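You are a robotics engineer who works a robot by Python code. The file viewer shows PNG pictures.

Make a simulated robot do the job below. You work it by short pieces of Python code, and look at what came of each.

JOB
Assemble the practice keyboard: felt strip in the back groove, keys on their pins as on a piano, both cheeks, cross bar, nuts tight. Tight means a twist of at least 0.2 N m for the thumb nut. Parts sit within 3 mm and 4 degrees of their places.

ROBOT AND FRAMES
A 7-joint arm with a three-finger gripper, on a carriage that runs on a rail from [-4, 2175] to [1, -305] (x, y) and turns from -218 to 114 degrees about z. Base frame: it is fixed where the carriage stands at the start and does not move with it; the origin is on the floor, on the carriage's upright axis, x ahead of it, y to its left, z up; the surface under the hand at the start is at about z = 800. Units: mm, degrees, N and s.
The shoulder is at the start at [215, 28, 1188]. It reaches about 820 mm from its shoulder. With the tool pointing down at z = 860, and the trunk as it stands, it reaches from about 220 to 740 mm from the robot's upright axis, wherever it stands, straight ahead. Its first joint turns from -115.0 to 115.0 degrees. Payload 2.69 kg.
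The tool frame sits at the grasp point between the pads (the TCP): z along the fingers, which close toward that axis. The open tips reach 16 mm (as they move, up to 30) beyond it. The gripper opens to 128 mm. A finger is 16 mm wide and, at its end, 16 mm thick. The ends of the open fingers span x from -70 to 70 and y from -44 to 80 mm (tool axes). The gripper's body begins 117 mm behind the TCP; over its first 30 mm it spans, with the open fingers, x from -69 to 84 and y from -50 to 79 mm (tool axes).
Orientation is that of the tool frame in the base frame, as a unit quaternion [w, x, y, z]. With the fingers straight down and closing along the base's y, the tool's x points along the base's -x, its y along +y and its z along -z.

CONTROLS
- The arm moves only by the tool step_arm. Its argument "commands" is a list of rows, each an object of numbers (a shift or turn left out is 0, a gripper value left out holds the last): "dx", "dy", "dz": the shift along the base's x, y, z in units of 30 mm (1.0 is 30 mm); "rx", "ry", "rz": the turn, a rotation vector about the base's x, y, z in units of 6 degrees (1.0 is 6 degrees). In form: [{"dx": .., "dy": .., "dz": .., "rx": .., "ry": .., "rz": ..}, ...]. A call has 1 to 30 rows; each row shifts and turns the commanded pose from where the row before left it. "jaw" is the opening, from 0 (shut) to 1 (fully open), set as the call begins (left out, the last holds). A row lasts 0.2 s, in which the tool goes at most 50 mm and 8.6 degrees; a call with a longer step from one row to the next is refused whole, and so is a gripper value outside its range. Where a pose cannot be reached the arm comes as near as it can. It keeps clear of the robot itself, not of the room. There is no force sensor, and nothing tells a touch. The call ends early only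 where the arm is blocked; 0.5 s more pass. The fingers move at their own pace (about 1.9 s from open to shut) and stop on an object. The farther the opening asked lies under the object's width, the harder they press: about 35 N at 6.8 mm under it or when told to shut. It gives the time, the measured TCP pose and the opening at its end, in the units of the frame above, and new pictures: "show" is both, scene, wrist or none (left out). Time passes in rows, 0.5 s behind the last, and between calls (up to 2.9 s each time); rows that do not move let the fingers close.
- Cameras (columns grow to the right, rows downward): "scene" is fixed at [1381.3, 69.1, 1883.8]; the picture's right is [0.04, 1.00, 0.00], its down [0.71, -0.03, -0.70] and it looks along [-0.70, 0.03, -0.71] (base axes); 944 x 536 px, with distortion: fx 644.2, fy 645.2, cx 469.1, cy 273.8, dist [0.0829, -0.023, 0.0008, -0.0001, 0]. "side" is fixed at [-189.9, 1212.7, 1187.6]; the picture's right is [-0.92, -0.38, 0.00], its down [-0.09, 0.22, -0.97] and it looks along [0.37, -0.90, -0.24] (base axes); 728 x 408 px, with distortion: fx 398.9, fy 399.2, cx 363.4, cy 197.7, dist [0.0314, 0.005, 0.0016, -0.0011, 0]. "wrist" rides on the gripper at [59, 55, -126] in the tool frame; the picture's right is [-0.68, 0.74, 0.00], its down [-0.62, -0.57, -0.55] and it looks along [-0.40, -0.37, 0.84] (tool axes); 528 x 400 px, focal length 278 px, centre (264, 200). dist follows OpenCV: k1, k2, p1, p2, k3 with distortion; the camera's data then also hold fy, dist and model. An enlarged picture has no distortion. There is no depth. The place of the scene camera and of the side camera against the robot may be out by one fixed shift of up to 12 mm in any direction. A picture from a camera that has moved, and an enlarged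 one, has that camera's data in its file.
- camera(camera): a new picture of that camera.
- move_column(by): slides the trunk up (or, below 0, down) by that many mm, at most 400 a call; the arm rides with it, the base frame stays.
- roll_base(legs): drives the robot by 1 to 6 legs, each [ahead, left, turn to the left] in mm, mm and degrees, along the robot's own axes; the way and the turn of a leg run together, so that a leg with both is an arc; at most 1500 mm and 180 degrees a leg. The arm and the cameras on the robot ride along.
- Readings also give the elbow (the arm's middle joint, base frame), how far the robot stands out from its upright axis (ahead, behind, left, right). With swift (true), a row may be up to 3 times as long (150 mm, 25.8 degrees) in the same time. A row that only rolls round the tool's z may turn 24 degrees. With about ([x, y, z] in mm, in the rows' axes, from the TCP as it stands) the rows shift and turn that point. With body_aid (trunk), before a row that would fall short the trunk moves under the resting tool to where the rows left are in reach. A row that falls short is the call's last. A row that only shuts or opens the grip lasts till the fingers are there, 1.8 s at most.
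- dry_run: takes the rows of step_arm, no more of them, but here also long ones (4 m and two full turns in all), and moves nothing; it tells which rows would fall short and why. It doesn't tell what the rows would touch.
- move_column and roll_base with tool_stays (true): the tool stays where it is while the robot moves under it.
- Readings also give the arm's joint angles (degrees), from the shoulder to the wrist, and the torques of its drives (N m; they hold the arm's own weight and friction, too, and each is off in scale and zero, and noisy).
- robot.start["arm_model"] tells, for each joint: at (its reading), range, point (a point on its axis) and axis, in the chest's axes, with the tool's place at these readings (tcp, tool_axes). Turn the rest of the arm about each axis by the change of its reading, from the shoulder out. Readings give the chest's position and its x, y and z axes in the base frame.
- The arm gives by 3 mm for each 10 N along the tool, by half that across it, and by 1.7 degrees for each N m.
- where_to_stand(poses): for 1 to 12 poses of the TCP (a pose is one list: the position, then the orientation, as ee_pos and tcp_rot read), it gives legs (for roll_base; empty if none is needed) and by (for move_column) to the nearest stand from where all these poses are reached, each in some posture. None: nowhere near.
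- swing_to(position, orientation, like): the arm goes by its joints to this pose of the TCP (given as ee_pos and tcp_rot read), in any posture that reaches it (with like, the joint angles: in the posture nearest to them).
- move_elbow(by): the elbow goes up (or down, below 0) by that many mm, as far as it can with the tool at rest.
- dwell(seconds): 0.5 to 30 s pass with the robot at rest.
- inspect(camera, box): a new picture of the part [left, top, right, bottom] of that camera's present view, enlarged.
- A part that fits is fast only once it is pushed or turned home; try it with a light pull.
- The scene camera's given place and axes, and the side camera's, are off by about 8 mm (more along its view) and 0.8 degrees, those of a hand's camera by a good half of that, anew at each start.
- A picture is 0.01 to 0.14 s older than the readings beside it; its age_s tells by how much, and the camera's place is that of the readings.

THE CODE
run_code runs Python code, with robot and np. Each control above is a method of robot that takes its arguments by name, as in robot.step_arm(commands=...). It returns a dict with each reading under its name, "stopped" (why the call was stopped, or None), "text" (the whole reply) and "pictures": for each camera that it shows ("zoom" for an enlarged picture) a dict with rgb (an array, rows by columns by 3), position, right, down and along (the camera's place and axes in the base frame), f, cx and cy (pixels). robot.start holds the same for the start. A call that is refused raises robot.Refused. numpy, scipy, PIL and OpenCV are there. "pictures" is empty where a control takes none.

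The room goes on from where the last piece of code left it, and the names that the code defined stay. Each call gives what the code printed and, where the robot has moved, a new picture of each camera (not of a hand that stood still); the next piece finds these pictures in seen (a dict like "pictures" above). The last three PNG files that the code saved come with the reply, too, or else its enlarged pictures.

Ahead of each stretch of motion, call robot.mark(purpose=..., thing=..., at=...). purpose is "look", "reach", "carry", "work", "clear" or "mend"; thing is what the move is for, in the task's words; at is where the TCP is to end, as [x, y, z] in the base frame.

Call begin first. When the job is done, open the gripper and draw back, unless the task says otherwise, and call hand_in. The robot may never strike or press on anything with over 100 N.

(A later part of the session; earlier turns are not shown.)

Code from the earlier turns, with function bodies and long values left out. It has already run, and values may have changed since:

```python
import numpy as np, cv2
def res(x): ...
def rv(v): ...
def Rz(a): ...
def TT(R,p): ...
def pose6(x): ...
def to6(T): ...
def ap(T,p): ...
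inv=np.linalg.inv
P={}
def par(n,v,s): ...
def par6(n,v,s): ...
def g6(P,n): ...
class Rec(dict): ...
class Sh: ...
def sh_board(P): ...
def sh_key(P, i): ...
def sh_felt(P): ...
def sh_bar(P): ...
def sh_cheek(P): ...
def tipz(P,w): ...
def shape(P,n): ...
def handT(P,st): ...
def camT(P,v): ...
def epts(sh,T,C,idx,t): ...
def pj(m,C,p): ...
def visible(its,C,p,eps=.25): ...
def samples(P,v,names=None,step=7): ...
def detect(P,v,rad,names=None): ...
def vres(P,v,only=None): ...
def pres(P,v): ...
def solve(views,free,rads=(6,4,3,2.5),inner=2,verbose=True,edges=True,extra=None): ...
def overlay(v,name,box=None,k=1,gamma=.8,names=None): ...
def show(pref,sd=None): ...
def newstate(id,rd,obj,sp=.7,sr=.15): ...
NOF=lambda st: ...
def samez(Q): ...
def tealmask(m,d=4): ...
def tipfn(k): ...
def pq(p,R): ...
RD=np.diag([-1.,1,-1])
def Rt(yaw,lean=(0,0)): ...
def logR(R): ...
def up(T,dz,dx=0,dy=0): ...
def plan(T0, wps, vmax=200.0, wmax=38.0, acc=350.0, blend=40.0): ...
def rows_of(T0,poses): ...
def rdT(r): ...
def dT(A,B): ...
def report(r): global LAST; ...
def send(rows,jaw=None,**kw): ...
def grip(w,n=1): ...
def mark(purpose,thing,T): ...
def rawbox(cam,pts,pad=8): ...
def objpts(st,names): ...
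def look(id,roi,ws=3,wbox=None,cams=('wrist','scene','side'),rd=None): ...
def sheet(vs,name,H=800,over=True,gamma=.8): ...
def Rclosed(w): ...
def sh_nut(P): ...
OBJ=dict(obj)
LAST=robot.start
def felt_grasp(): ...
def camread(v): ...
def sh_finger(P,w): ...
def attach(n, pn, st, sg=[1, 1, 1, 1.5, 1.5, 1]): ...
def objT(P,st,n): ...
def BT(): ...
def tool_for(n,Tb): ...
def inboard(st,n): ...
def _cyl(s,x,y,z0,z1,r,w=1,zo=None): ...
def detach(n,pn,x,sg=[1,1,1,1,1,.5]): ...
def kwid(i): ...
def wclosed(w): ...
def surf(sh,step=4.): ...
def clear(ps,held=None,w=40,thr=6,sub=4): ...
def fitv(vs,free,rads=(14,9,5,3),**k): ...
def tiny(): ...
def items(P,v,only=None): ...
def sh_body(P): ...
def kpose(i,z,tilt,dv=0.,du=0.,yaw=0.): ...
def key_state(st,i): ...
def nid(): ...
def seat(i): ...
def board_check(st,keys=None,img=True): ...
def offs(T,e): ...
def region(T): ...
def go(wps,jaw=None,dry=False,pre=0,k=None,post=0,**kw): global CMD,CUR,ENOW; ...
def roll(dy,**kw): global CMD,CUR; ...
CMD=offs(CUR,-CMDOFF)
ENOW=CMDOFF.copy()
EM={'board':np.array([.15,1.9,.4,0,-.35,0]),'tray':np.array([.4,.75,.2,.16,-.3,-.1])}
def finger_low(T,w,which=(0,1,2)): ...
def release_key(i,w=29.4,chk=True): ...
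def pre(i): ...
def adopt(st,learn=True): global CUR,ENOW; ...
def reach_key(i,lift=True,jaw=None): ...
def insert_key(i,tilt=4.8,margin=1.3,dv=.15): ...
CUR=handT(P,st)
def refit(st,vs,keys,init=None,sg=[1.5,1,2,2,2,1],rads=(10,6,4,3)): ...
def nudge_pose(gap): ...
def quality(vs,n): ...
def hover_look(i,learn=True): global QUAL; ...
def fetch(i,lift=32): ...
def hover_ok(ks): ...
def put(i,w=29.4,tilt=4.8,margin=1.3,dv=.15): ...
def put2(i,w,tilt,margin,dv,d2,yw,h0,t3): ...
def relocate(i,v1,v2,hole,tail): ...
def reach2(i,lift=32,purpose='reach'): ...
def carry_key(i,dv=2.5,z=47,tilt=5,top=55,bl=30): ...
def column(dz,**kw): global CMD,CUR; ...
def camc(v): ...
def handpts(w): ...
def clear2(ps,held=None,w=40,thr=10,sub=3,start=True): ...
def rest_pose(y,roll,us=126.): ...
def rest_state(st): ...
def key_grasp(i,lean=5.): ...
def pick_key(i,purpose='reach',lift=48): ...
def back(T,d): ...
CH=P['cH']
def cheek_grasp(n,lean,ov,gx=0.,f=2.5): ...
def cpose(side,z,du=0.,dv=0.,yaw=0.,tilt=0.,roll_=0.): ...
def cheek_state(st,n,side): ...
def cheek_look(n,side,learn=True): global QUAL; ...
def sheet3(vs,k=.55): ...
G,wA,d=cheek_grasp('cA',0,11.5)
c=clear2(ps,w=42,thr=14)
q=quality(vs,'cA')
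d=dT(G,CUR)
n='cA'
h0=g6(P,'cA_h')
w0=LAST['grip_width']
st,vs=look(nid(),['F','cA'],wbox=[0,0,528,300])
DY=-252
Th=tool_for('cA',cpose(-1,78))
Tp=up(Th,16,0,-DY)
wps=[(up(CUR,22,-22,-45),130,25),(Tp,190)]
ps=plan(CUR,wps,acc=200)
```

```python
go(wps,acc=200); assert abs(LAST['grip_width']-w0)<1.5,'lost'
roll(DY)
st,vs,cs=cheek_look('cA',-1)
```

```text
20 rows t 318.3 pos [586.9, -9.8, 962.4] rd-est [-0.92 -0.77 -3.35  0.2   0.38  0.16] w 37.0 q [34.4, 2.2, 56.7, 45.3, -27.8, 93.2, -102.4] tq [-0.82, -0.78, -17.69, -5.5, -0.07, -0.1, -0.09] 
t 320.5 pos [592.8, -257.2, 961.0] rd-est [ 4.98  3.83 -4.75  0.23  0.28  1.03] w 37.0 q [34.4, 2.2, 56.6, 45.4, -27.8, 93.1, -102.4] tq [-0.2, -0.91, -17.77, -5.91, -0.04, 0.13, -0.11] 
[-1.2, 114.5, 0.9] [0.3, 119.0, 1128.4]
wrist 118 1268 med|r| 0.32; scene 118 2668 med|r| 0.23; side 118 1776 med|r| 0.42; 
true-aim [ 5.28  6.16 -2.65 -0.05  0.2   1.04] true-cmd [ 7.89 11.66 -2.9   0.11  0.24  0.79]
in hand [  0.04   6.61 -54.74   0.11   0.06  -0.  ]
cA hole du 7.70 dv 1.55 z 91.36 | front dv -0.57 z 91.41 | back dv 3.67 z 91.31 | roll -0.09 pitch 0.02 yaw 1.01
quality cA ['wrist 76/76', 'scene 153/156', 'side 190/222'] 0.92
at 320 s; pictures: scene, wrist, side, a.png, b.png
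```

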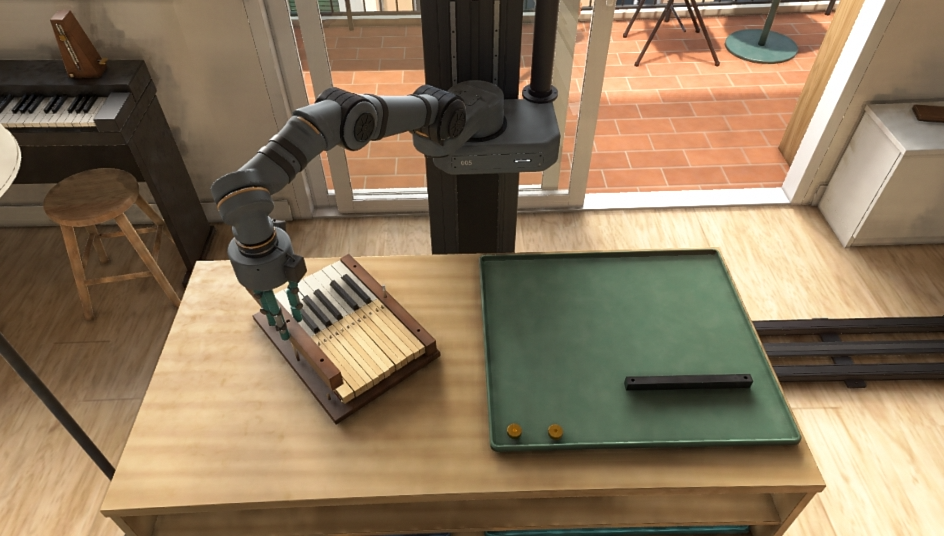

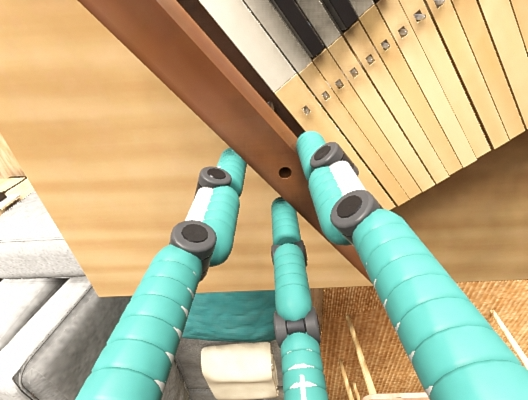

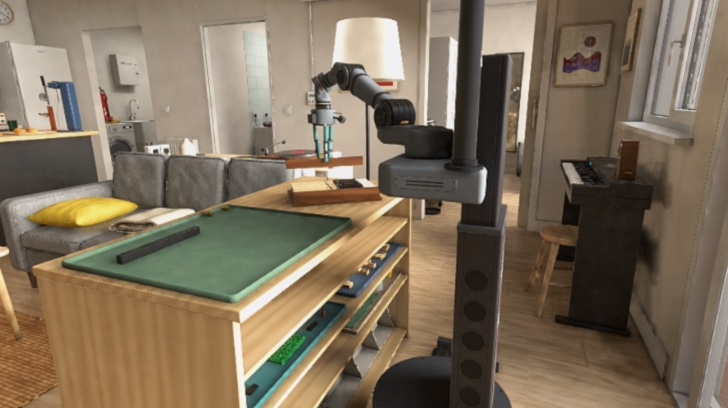

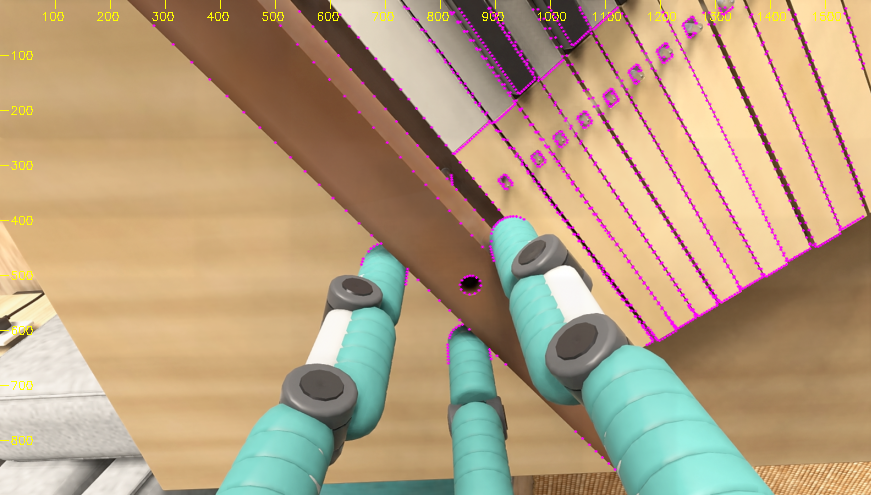

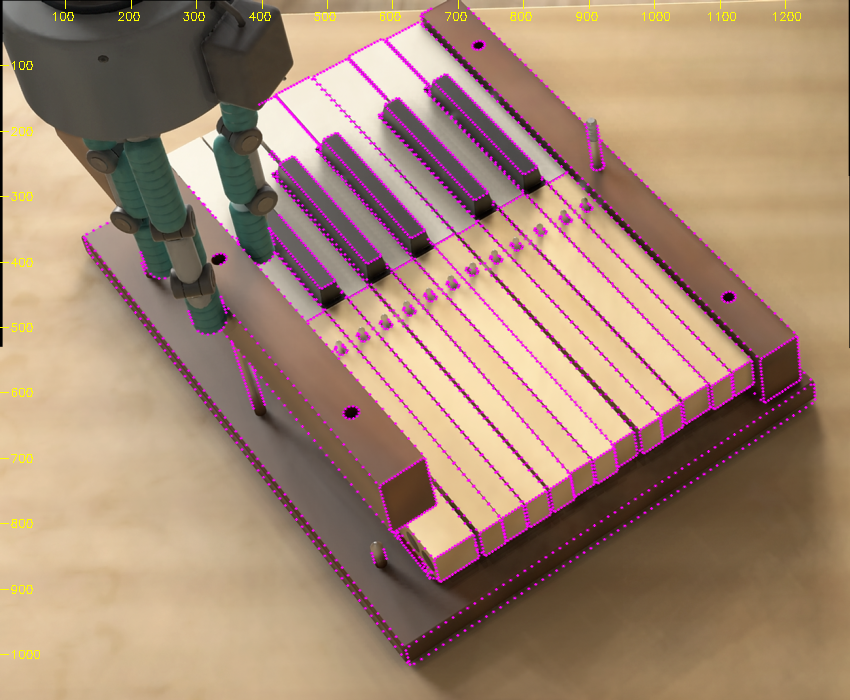

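```python
print(EM,ENOW)
for q in EM: EM[q]=ENOW.copy()
go([(tool_for('cA',cpose(-1,78)),25,2),(tool_for('cA',cpose(-1,74.2)),10)],k=1.)
st,vs,cs=cheek_look('cA',-1,learn=True); tiny()
```

```text
{'board': array([ 4.73,  7.97, -1.31,  0.13,  0.12,  0.17]), 'tray': array([ 4.62,  6.69, -1.67,  0.18,  0.18,  0.1 ])} [ 7.89 11.66 -2.9   0.11  0.24  0.79]
6 rows t 322.2 pos [587.6, -260.5, 944.4] rd-est [-0.31  0.46 -1.53  0.05  0.11  0.03] w 37.0 q [34.3, 3.1, 57.0, 48.9, -25.8, 88.1, -100.3] tq [-0.73, -0.5, -17.82, -5.37, -0.09, 0.0, -0.03] 
wrist 119 1243 med|r| 0.37; scene 119 2721 med|r| 0.22; side 119 1798 med|r| 0.46; 
true-aim [-0.01  0.12 -0.4  -0.12  0.04  0.06] true-cmd [ 7.88 11.78 -3.29 -0.01  0.28  0.85]
in hand [  0.13   6.61 -54.81   0.12   0.01   0.02]
cA hole du 0.06 dv 0.04 z 73.72 | front dv -0.13 z 73.85 | back dv 0.20 z 73.59 | roll -0.05 pitch 0.06 yaw 0.08
quality cA ['wrist 76/78', 'scene 154/156', 'side 181/223'] 0.90
at 322 s; pictures: scene, wrist, side, b.png, a.png
```

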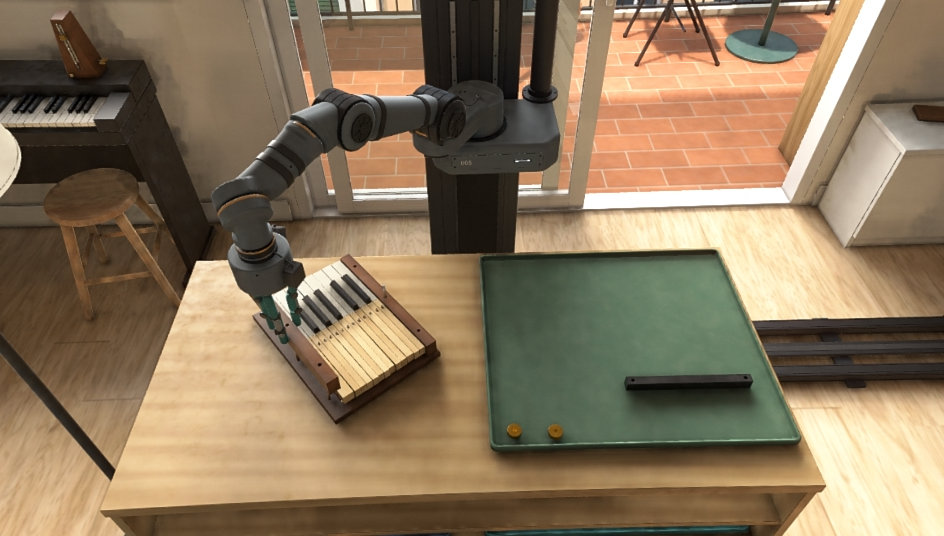

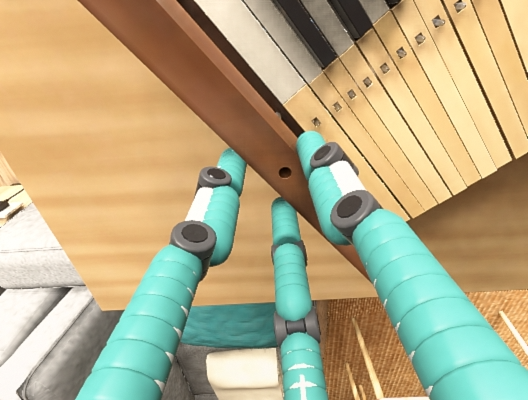

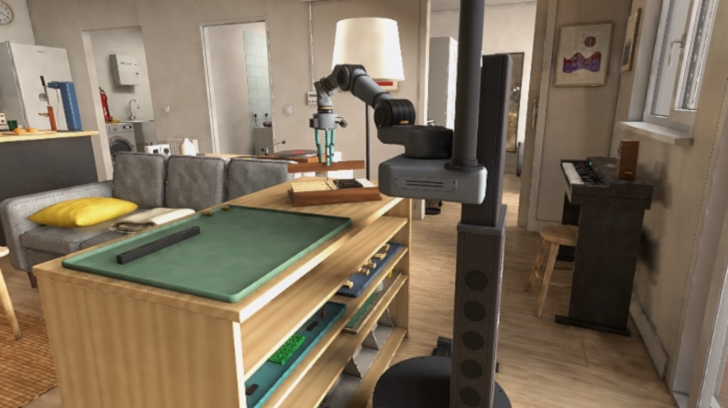

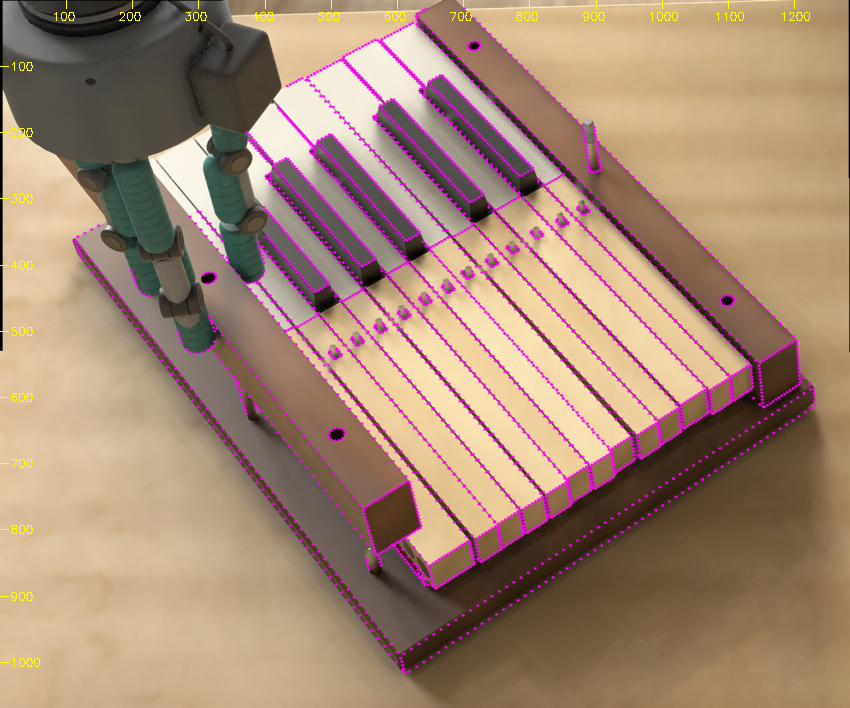

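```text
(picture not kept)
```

```python
t3=LAST['joint torques'][2]; h0=g6(P,'cA_h')
go([(tool_for('cA',cpose(-1,66.5)),9)],k=1.)
st,vs,cs=cheek_look('cA',-1,learn=False); assert cs[2]<68.3 and LAST['joint torques'][2]-t3<2,'not in'
go([(tool_for('cA',cpose(-1,36)),30,2),(tool_for('cA',cpose(-1,20.5)),20)],k=.7)
st,vs,cs=cheek_look('cA',-1,learn=False); assert cs[2]<23 and abs(cs[5])<.6 and abs(cs[4])<1 and LAST['joint torques'][2]-t3<3,'stuck'
zf=10+33+1.5-finger_low(tool_for('cA',cpose(-1,10)),37,which=(0,)); print('zf',zf, clear2([tool_for('cA',cpose(-1,zf))],held='cA',w=50,thr=6,start=False))
go([(tool_for('cA',cpose(-1,zf)),12)],k=.7)
st,vs,cs=cheek_look('cA',-1,learn=False)
```

```text
5 rows t 323.4 pos [585.8, -259.9, 937.1] rd-est [-2.06  1.09 -1.2   0.09  0.08  0.05] w 37.0 q [34.2, 3.4, 57.4, 50.0, -25.2, 86.3, -99.7] tq [-0.87, -0.3, -18.4, -4.92, 0.0, -0.04, -0.05] 
wrist 120 1236 med|r| 0.36; scene 120 2698 med|r| 0.22; side 120 1803 med|r| 0.46; 
true-aim [-0.65 -0.23  0.53 -0.13 -0.    0.1 ] true-cmd [ 7.23 11.55 -2.76 -0.14  0.28  0.95]
in hand [  0.07   6.66 -54.72   0.16   0.03   0.01]
cA hole du -0.80 dv 0.17 z 67.11 | front dv -0.02 z 67.31 | back dv 0.36 z 66.91 | roll -0.06 pitch 0.10 yaw 0.09
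quality cA ['wrist 76/76', 'scene 153/156', 'side 174/223'] 0.89
10 rows t 326.0 pos [587.4, -261.9, 891.0] rd-est [-0.5  -0.92 -1.22  0.11  0.13  0.04] w 37.0 q [33.4, 4.4, 60.9, 53.7, -21.7, 77.1, -96.5] tq [-0.15, -0.45, -17.74, -5.47, -0.23, 0.04, -0.14] 
wrist 121 1048 med|r| 0.45; scene 121 2549 med|r| 0.25; side 121 1753 med|r| 0.56; 
true-aim [-0.26 -0.67  0.34 -0.13 -0.02  0.07] true-cmd [ 7.17 10.93 -2.51 -0.21  0.25  0.98]
in hand [  1.26   7.07 -53.48   0.66  -0.02  -0.17]
cA hole du 0.50 dv -0.06 z 22.07 | front dv 0.17 z 22.10 | back dv -0.29 z 22.04 | roll 0.39 pitch 0.01 yaw -0.11
quality cA ['wrist 36/74', 'scene 111/151', 'side 34/163'] 0.47
zf 10.996837100267555 {'fing-k5': '1.6@33%', 'fing-k9': '3.4@33%', 'cA-board': '0.9@33%', 'cA-k5': '2.3@33%', 'cA-felt': '2.0@33%'}
5 rows t 327.2 pos [586.7, -262.8, 881.4] rd-est [-0.28 -1.18 -0.13  0.72 -0.15 -0.14] w 37.0 q [33.2, 4.9, 61.3, 55.7, -20.1, 73.8, -95.9] tq [1.28, 0.07, -17.57, -5.41, -0.83, -0.13, -0.13] 
wrist 122 1004 med|r| 0.45; scene 122 2526 med|r| 0.25; side 122 1742 med|r| 0.56; 
true-aim [ 0.32  0.18  1.03  0.27 -0.32 -0.14] true-cmd [ 7.71 11.35 -1.65  0.14 -0.06  0.79]
in hand [  1.33   6.73 -54.13   0.31  -0.19  -0.1 ]
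cA hole du 0.85 dv -0.38 z 11.38 | front dv -0.22 z 10.15 | back dv -0.54 z 12.62 | roll -0.34 pitch -0.59 yaw -0.08
quality cA ['wrist 36/55', 'scene 150/151', 'side 39/161'] 0.61
at 327 s; pictures: scene, wrist, side, a.png, b.png
```

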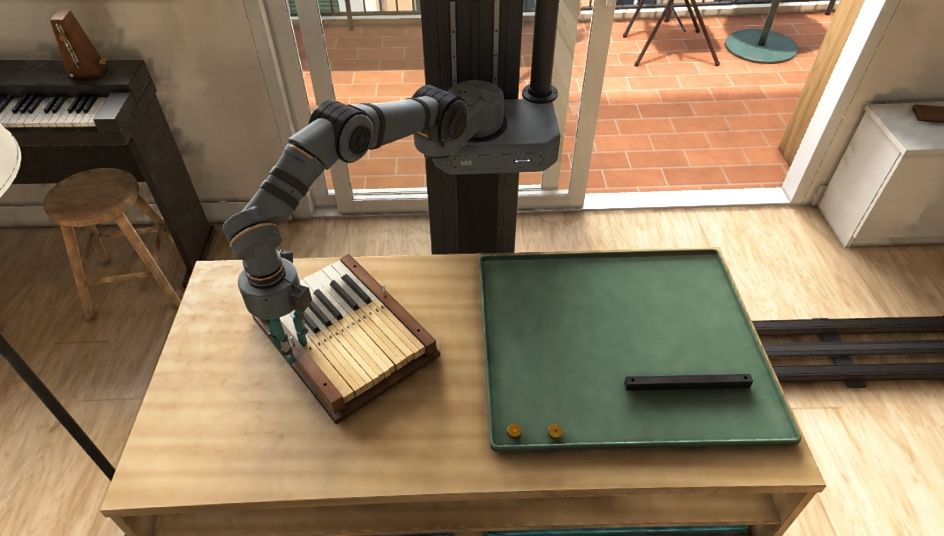

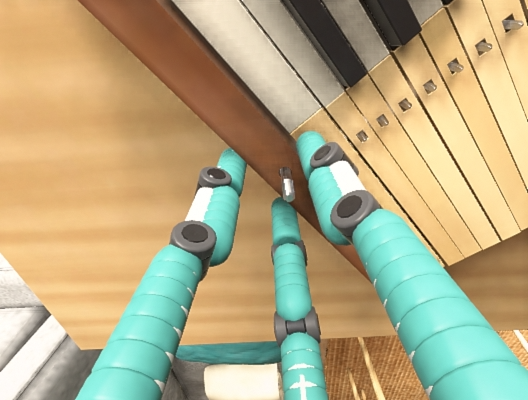

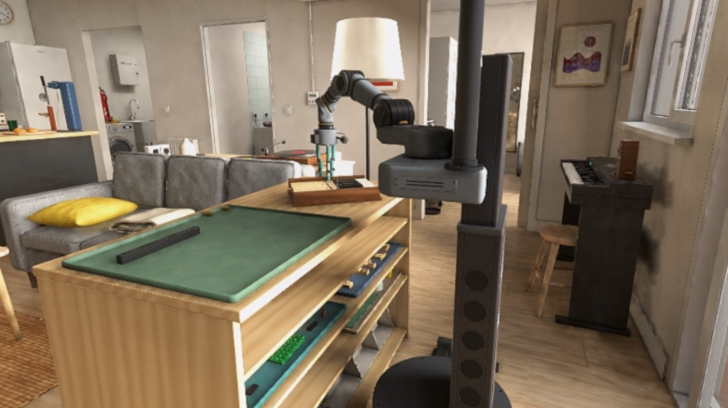

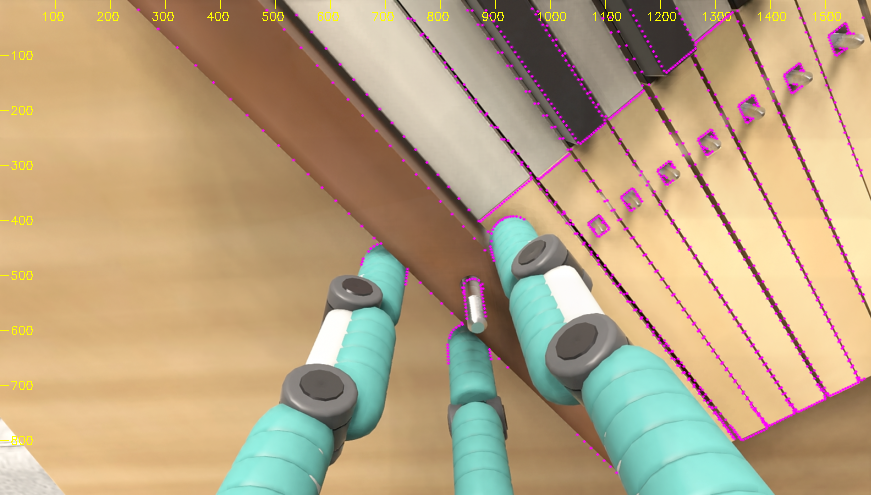

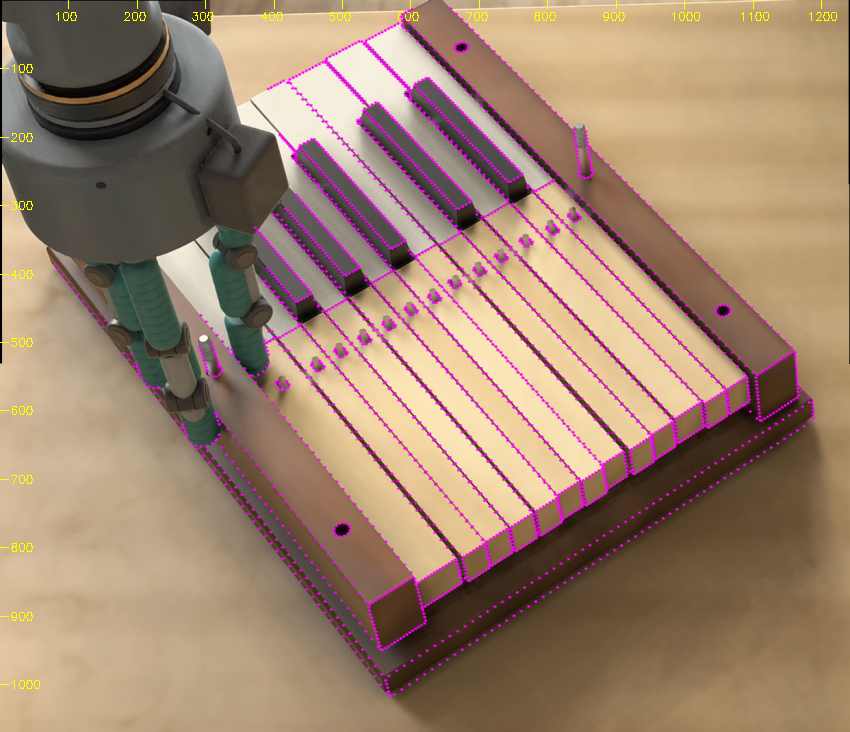

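```python
mark('clear','cheek',CUR); grip(46)
detach('cA','cA_b',to6(cpose(-1,0)),[1,1,2,1,1,.5])
st,vs=look(nid(),['F','board','cA'],wbox=[0,0,528,300]); sd=fitv(vs,['cA_b']); adopt(st); cheek_state(st,'cA',-1); quality(vs,'cA'); sheet3(vs)
```

```text
t 327.9 pos [585.6, -263.0, 880.2] rd-est [-1.7  -1.56 -2.36  0.45  0.17  0.01] w 45.8 q [33.3, 4.9, 61.3, 55.7, -20.1, 73.8, -96.0] tq [-0.79, -0.67, -17.29, -5.14, -0.14, 0.03, 0.0] 
wrist 123 964 med|r| 0.46; scene 123 2569 med|r| 0.24; side 123 1746 med|r| 0.48; 
true-aim [-1.26 -2.13 -0.52  0.12  0.03 -0.02] true-cmd [ 6.45  9.22 -2.17  0.26 -0.04  0.77]
cA hole du -0.32 dv -0.26 z 0.21 | front dv -0.34 z 0.15 | back dv -0.19 z 0.28 | roll -0.26 pitch -0.03 yaw 0.04
quality cA ['wrist 55/67', 'scene 147/157', 'side 122/145'] 0.88
at 328 s; pictures: scene, wrist, side, a.png, b.png
```

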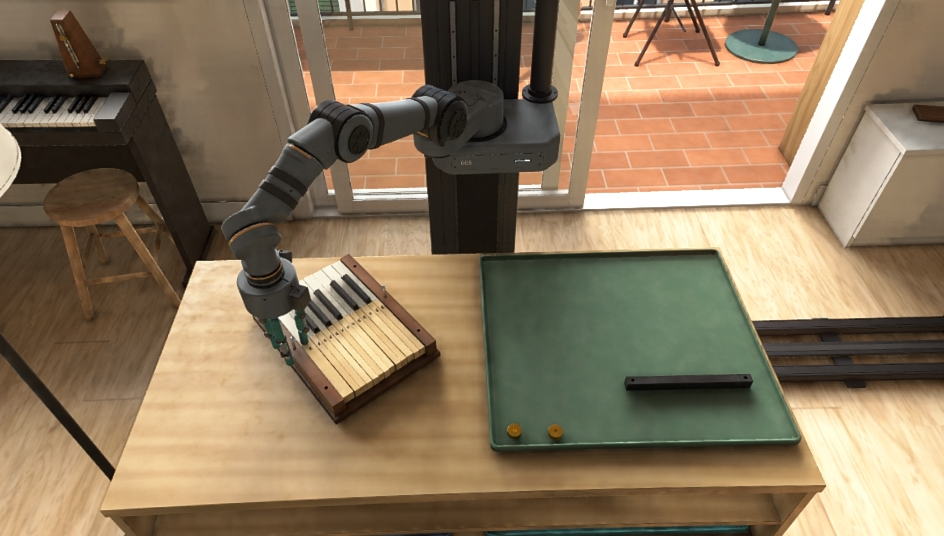

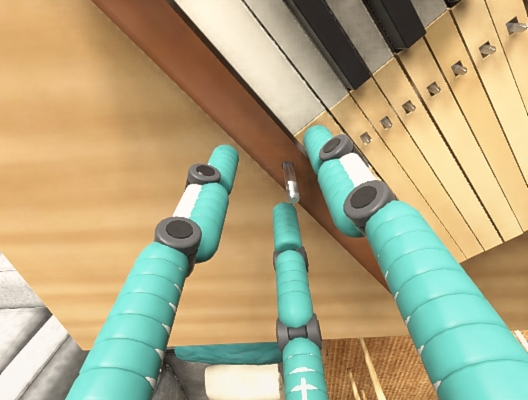

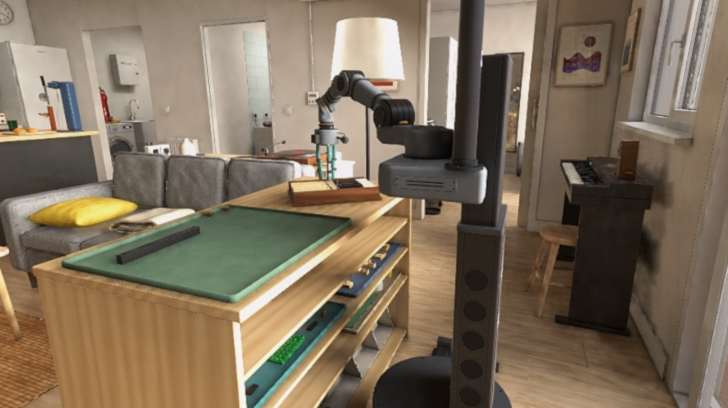

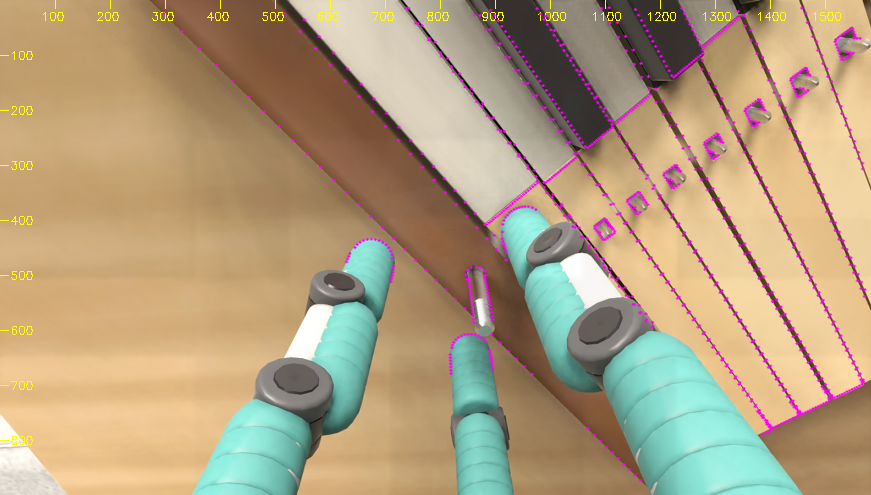

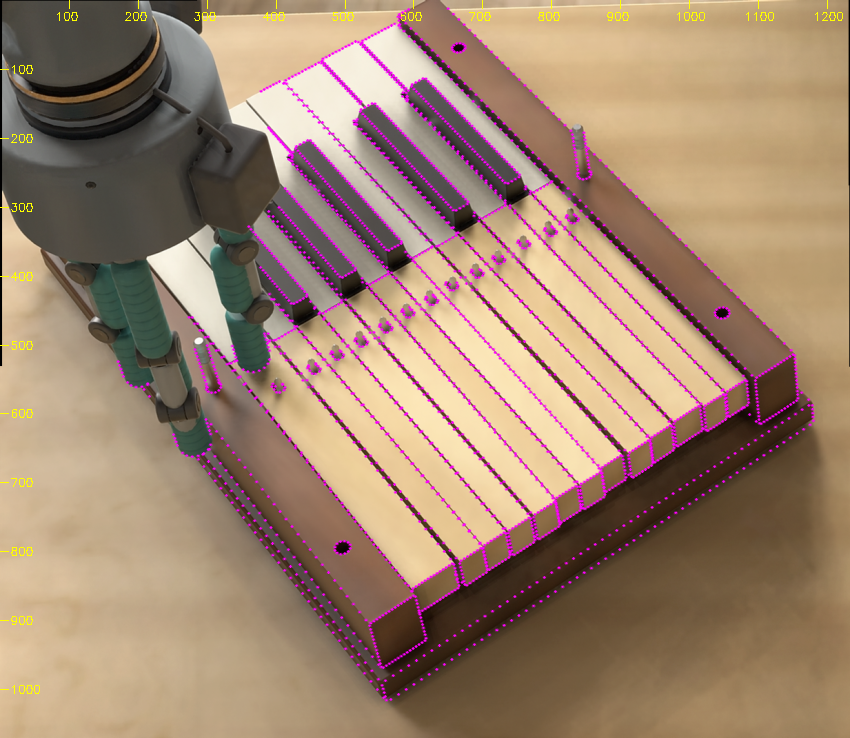

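```python
def bar_grasp(ov=11.3):
    K=pose6(g6(P,OBJ['bar'][1])); w=P['aW']; R=Rclosed(w); off=R-8-w/2
    return K@TT(Rz(-90),[-off,0,P['aH']-ov])@TT(RD,[0,0,tipz(P,2*(R-8))])
G=bar_grasp(); print(G.round(1),wclosed(P['aW']))
DY=146
H1=up(G,42,0,-DY)
M=TT(Rt(0,0)[:3,:3] if False else Rz(8)@RD,[600,-90,940])
wps=[(up(CUR,56),110,14),(M,200,60),(H1,200)]
ps=plan(CUR,wps,wmax=40); print(len(ps),clear2(ps,w=46,thr=20))
_=go(wps+[(up(G,0,0,-DY),60)],dry=True,wmax=40)
print([np.round(to6(p@inv(TT(RD,[0,0,0]))),0).tolist() for p in ps[::3]])
```

```text
[[ -0.    1.   -0.  660.3]
 [  1.    0.    0.  510.8]
 [  0.   -0.   -1.  848.9]
 [  0.    0.    0.    1. ]] 28.473869240006877
23 {'fing-board': '10.5@1%', 'fing-k1': '19.8@1%', 'fing-k5': '4.3@1%', 'fing-k9': '7.2@1%', 'fing-cA': '3.2@1%'}
26 rows; every row is in reach
[[586.0, -264.0, 889.0, -1.0, -0.0, 38.0], [587.0, -255.0, 938.0, -0.0, -0.0, 36.0], [594.0, -168.0, 939.0, -0.0, -0.0, 21.0], [605.0, -53.0, 936.0, -0.0, -0.0, -0.0], [619.0, 56.0, 924.0, -0.0, -0.0, -23.0], [634.0, 165.0, 912.0, -0.0, -0.0, -47.0], [648.0, 273.0, 901.0, 0.0, -0.0, -70.0], [659.0, 359.0, 892.0, 0.0, -0.0, -89.0]]
at 328 s; pictures: scene, wrist, side
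```

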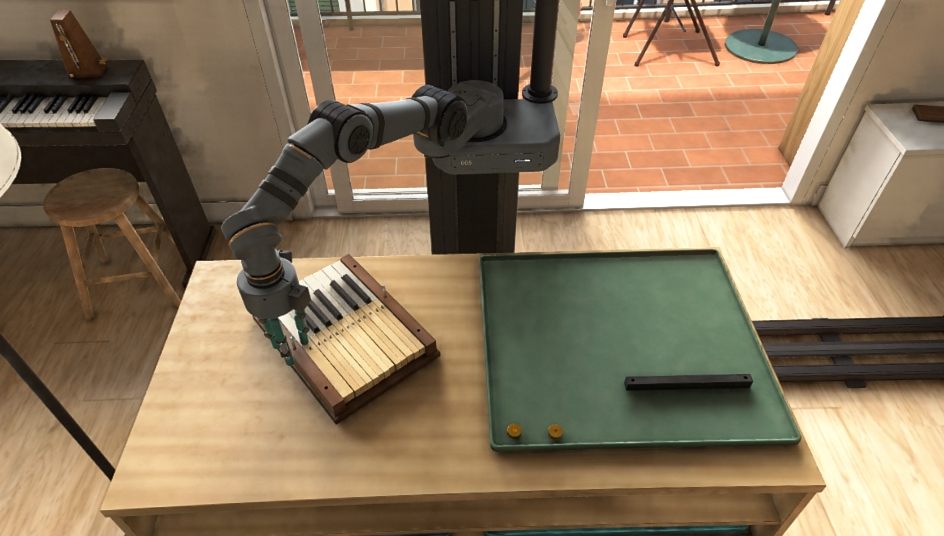

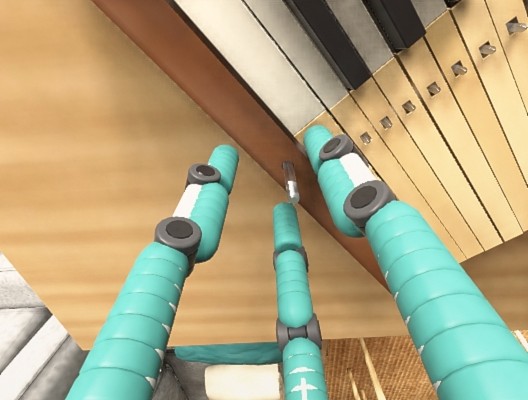

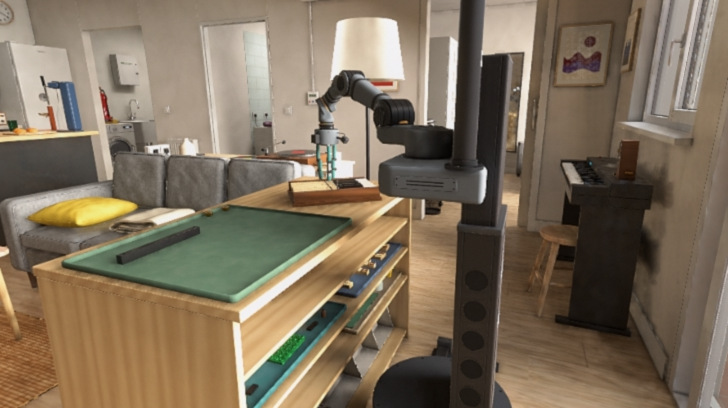

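```python
mark('reach','cross bar',G); go(wps,wmax=40); roll(DY)
st,vs=look(nid(),['F','bar'],wbox=[0,0,528,300]); sd=fitv(vs,[]); adopt(st); q=quality(vs,'bar'); d=dT(G,CUR); print(d); sheet3(vs)
```

```text
23 rows t 333.0 pos [659.4, 364.9, 888.3] rd-est [-0.91  0.12 -2.55 -0.08 -0.57 -0.07] w 45.8 q [-27.9, 8.4, 59.8, 57.0, -20.8, 73.8, 89.9] tq [-0.88, 0.05, -17.12, -4.96, -0.03, -0.14, -0.1] 
t 334.9 pos [658.0, 508.9, 887.5] rd-est [-2.31 -1.88 -3.35  0.16 -0.65  0.09] w 45.8 q [-27.9, 8.4, 59.8, 57.1, -20.7, 73.7, 89.8] tq [-0.74, -0.51, -16.95, -5.2, -0.05, -0.15, -0.12] 
[-3.0, 260.7, 1.2] [-0.7, 261.6, 1129.7]
wrist 124 170 med|r| 0.38; scene 124 259 med|r| 0.23; side 124 309 med|r| 0.20; 
true-aim [-1.14 -1.82 -1.46  0.08 -0.6   0.07] true-cmd [ 6.32  9.13 -4.21  0.2  -0.44  0.86]
quality bar ['wrist 100/107', 'scene 225/229', 'side 205/236'] 0.93
[  1.14   1.82 -40.54  -0.08   0.6   -0.07]
at 335 s; pictures: scene, wrist, side, a.png, b.png
```

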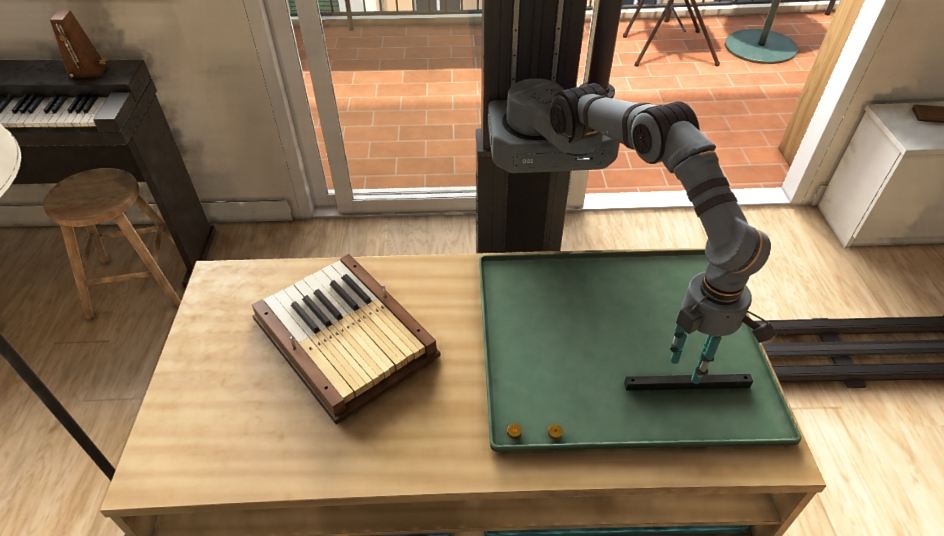

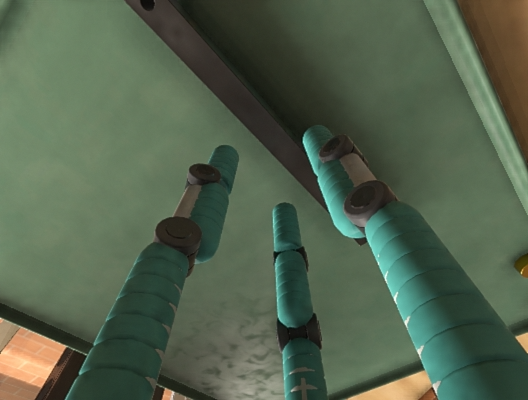

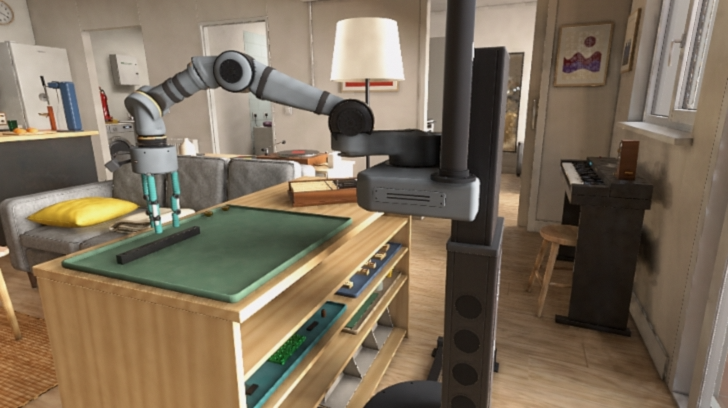

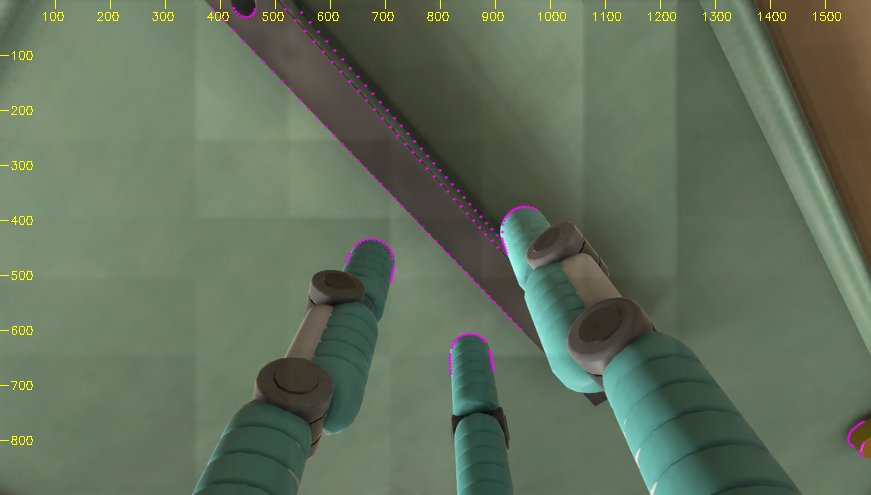

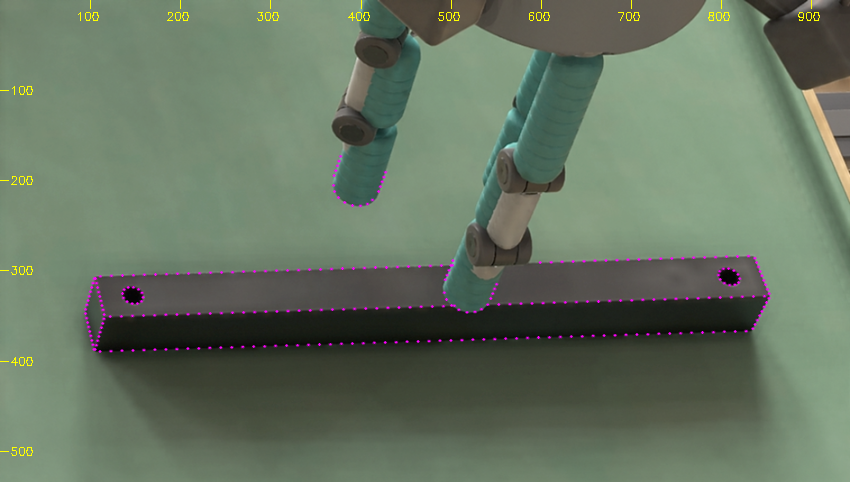

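```python
go([(up(G,16),50,3),(G,30)],acc=150,k=.8)
st,vs=look(nid(),['F','bar'],cams=('wrist','scene'),wbox=[0,0,528,300]); sd=fitv(vs,[]); adopt(st); d=dT(G,CUR); print(d); assert abs(d[2])<2 and abs(d[0])<2.8
grip(0,2); n='bar'
st,vs=look(nid(),['F',n],wbox=[0,0,528,300])
par6(n+'_1',g6(P,'bar_0'),[2,2,.5,.3,2,2]); st['obj'][n]=('world',n+'_1')
sd=fitv(vs,[n+'_1']); adopt(st); print(g6(P,n+'_1')-g6(P,'bar_0')); q=quality(vs,n); attach(n,n+'_h',st); h0=g6(P,n+'_h'); ov=tipz(P,28.5)+h0[2]+P['aH']; print(h0,'overlap',ov)
w0=LAST['grip_width']; assert abs(w0-28.5)<2 and q>.7 and 9<ov<13.5
def bpose(z,du=0.,dv=0.,yaw=0.,rl=0.): return pose6([du,dv,z,rl,0,yaw])
mark('carry','cross bar',tool_for('bar',bpose(CH)))
go([(up(CUR,52),45)],acc=80,k=.5)
assert abs(LAST['grip_width']-w0)<1.5,'lost'
st,vs=look(nid(),['F',n],wbox=[0,0,528,300]); sd=fitv(vs,[n+'_h']); adopt(st); print('slip',g6(P,n+'_h')-h0); quality(vs,n); sheet3(vs)
```

```text
7 rows t 336.6 pos [659.4, 511.6, 847.4] rd-est [-0.91  0.82 -1.45  0.08  0.08  0.09] w 45.8 q [-27.9, 8.5, 65.2, 55.5, -19.1, 69.6, 91.1] tq [-0.54, -0.21, -17.41, -4.92, -0.05, -0.13, -0.04] 
wrist 125 187 med|r| 0.42; scene 125 235 med|r| 0.33; 
true-aim [-0.08  0.13 -0.34  0.    0.12 -0.01] true-cmd [ 6.38  9.48 -4.37  0.2  -0.24  0.84]
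[ 0.08 -0.13  0.34 -0.   -0.12  0.01]
t 337.7 pos [659.5, 511.7, 847.5] rd-est [-0.73  0.79 -1.01  0.08 -0.2   0.1 ] w 28.9 q [-27.9, 8.5, 65.2, 55.5, -19.1, 69.5, 91.1] tq [-1.09, -0.39, -17.47, -4.95, -0.05, -0.06, -0.1] 
wrist 126 126 med|r| 0.23; scene 126 239 med|r| 0.22; side 126 261 med|r| 0.17; 
true-aim [ 0.34 -0.1   0.16  0.08 -0.2   0.06] true-cmd [ 6.72  9.38 -4.21  0.28 -0.44  0.89]
[ 0.24 -0.08 -0.03  0.01 -0.28  0.03]
quality bar ['wrist 79/105', 'scene 218/219', 'side 176/215'] 0.88
[  0.17   5.48 -39.81  -0.07  -0.2   89.99] overlap 11.447595686310127
9 rows t 339.8 pos [660.3, 511.5, 901.0] rd-est [-0.28  0.69  0.33  0.   -0.01  0.04] w 28.9 q [-26.9, 7.1, 60.0, 53.5, -22.2, 78.6, 88.4] tq [-0.98, -0.84, -17.03, -5.38, -0.15, 0.02, -0.09] 
wrist 127 148 med|r| 0.30; scene 127 244 med|r| 0.18; side 127 278 med|r| 0.28; 
true-aim [ 0.37  0.73  0.77 -0.02  0.07 -0.05] true-cmd [ 7.1  10.27 -3.31  0.23 -0.29  0.83]
slip [ 0.04  0.05  0.02  0.05 -0.18  0.01]
quality bar ['wrist 79/108', 'scene 220/222', 'side 182/216'] 0.88
at 340 s; pictures: scene, wrist, side, a.png, b.png
```

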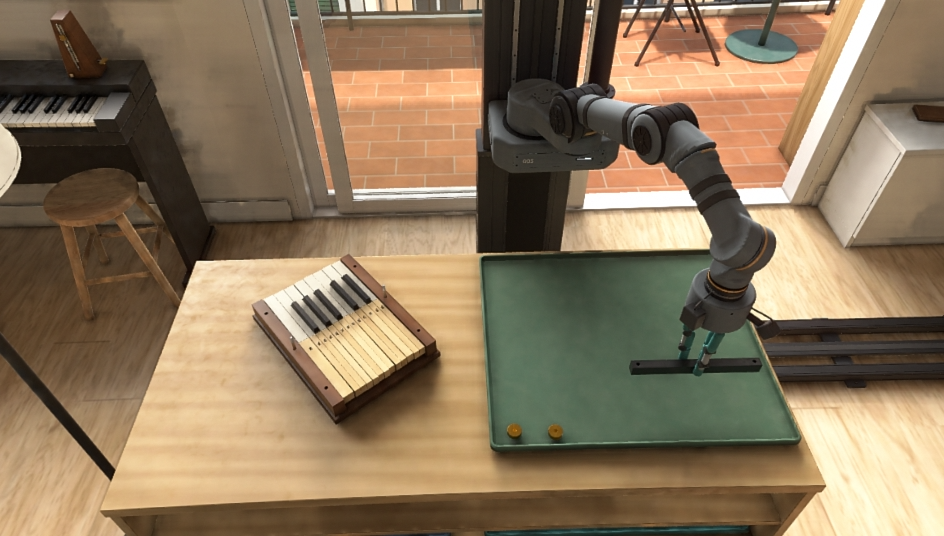

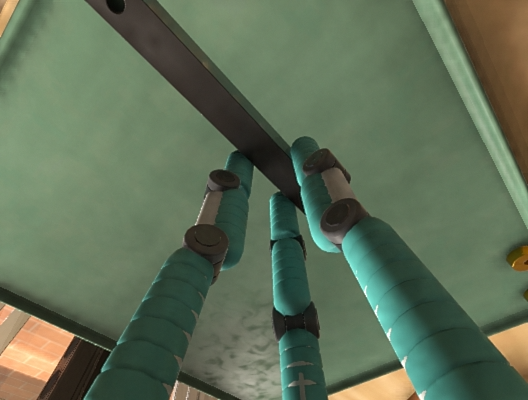

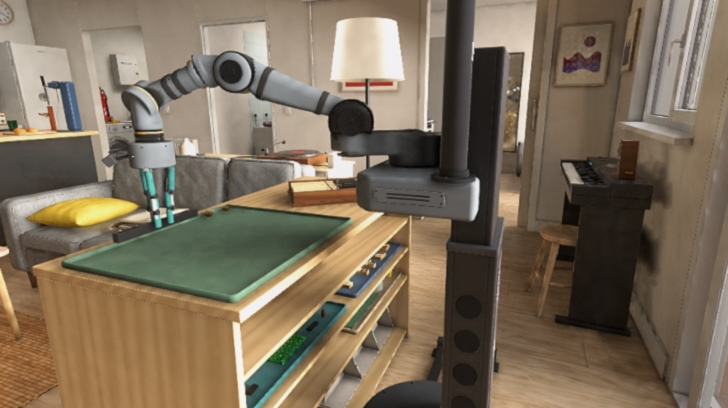

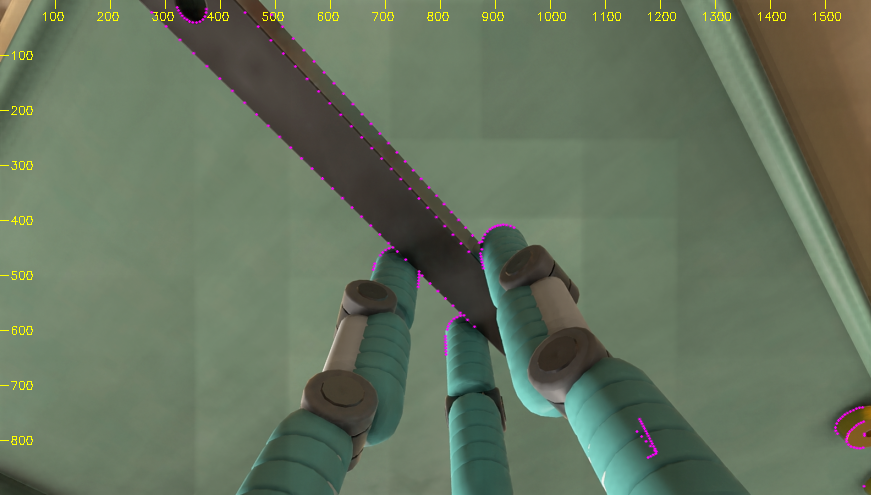

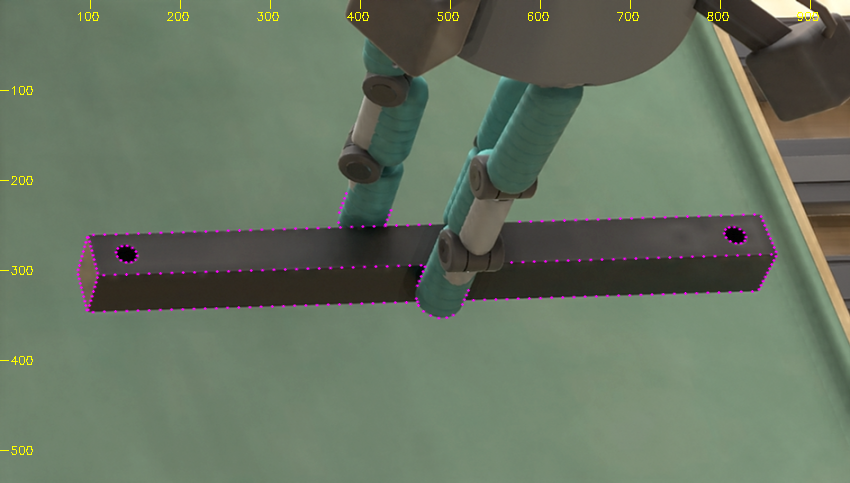

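```python
def bar_state(st):
    T=inv(BT())@objT(P,st,'bar'); x=to6(T); L=ap(T,[0,P['sv'],0])-[0,P['sv'],0]; R_=ap(T,[0,-P['sv'],0])+[0,P['sv'],0]
    print('bar left',L,'right',R_,'angles',x[3:]); return L,R_
def bar_look(learn=True,pn='bar_h'):
    global QUAL
    st,vs=look(nid(),['F','board','bar'],wbox=[0,0,528,300]); sd=fitv(vs,[pn]); adopt(st,learn); print(pn,g6(P,pn)); bs=bar_state(st); QUAL=quality(vs,'bar'); sheet3(vs)
    return st,vs,bs
Th=tool_for('bar',bpose(79))
M=up(Th,24,45,215); M[:3,:3]=Rz(-11)@Th[:3,:3]
wps=[(M,190,60),(up(Th,22),190,16),(Th,40)]
ps=plan(CUR,wps,acc=200); c=clear2(ps,held='bar',w=29,thr=25); print(len(ps),c,clear2(ps[:-4],held='bar',w=29,thr=25))
r=robot.dry_run(commands=rows_of(CMD,[up(p,*(np.array([-3.3,7,10])*-1)) for p in ps])); print(r['text'])
assert 'every row is in reach' in r['text'] and len(ps)<=30 and all(float(v.split('@')[0])>4 for v in c.values())
go(wps,acc=200); assert abs(LAST['grip_width']-w0)<1.5,'lost'
st,vs,bs=bar_look()
```

```text
26 {'bar-board': '9.5@100%'} {}
every row is in reach
26 rows t 345.4 pos [513.4, -173.6, 933.5] rd-est [-0.51  0.36 -2.3  -0.04 -0.06  0.16] w 28.9 q [33.4, 15.0, 52.9, 60.4, -22.8, 79.1, -17.6] tq [-1.03, -0.32, -17.04, -4.94, -0.09, -0.03, -0.07] 
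wrist 128 1780 med|r| 0.54; scene 128 2552 med|r| 0.24; side 128 1525 med|r| 0.48; 
true-aim [-0.09  0.09 -1.42  0.    0.11  0.1 ] true-cmd [ 6.79 10.04 -4.82  0.21 -0.07  0.93]
bar_h [  1.67   7.83 -39.45  -0.19  -0.35  89.82]
bar left [ 2.35 -1.28 77.71] right [ 2.08 -1.28 78.07] angles [-0.1   0.12 -0.07]
quality bar ['wrist 29/88', 'scene 25/222', 'side 9/59'] 0.17
at 345 s; pictures: scene, wrist, side, a.png, b.png
```

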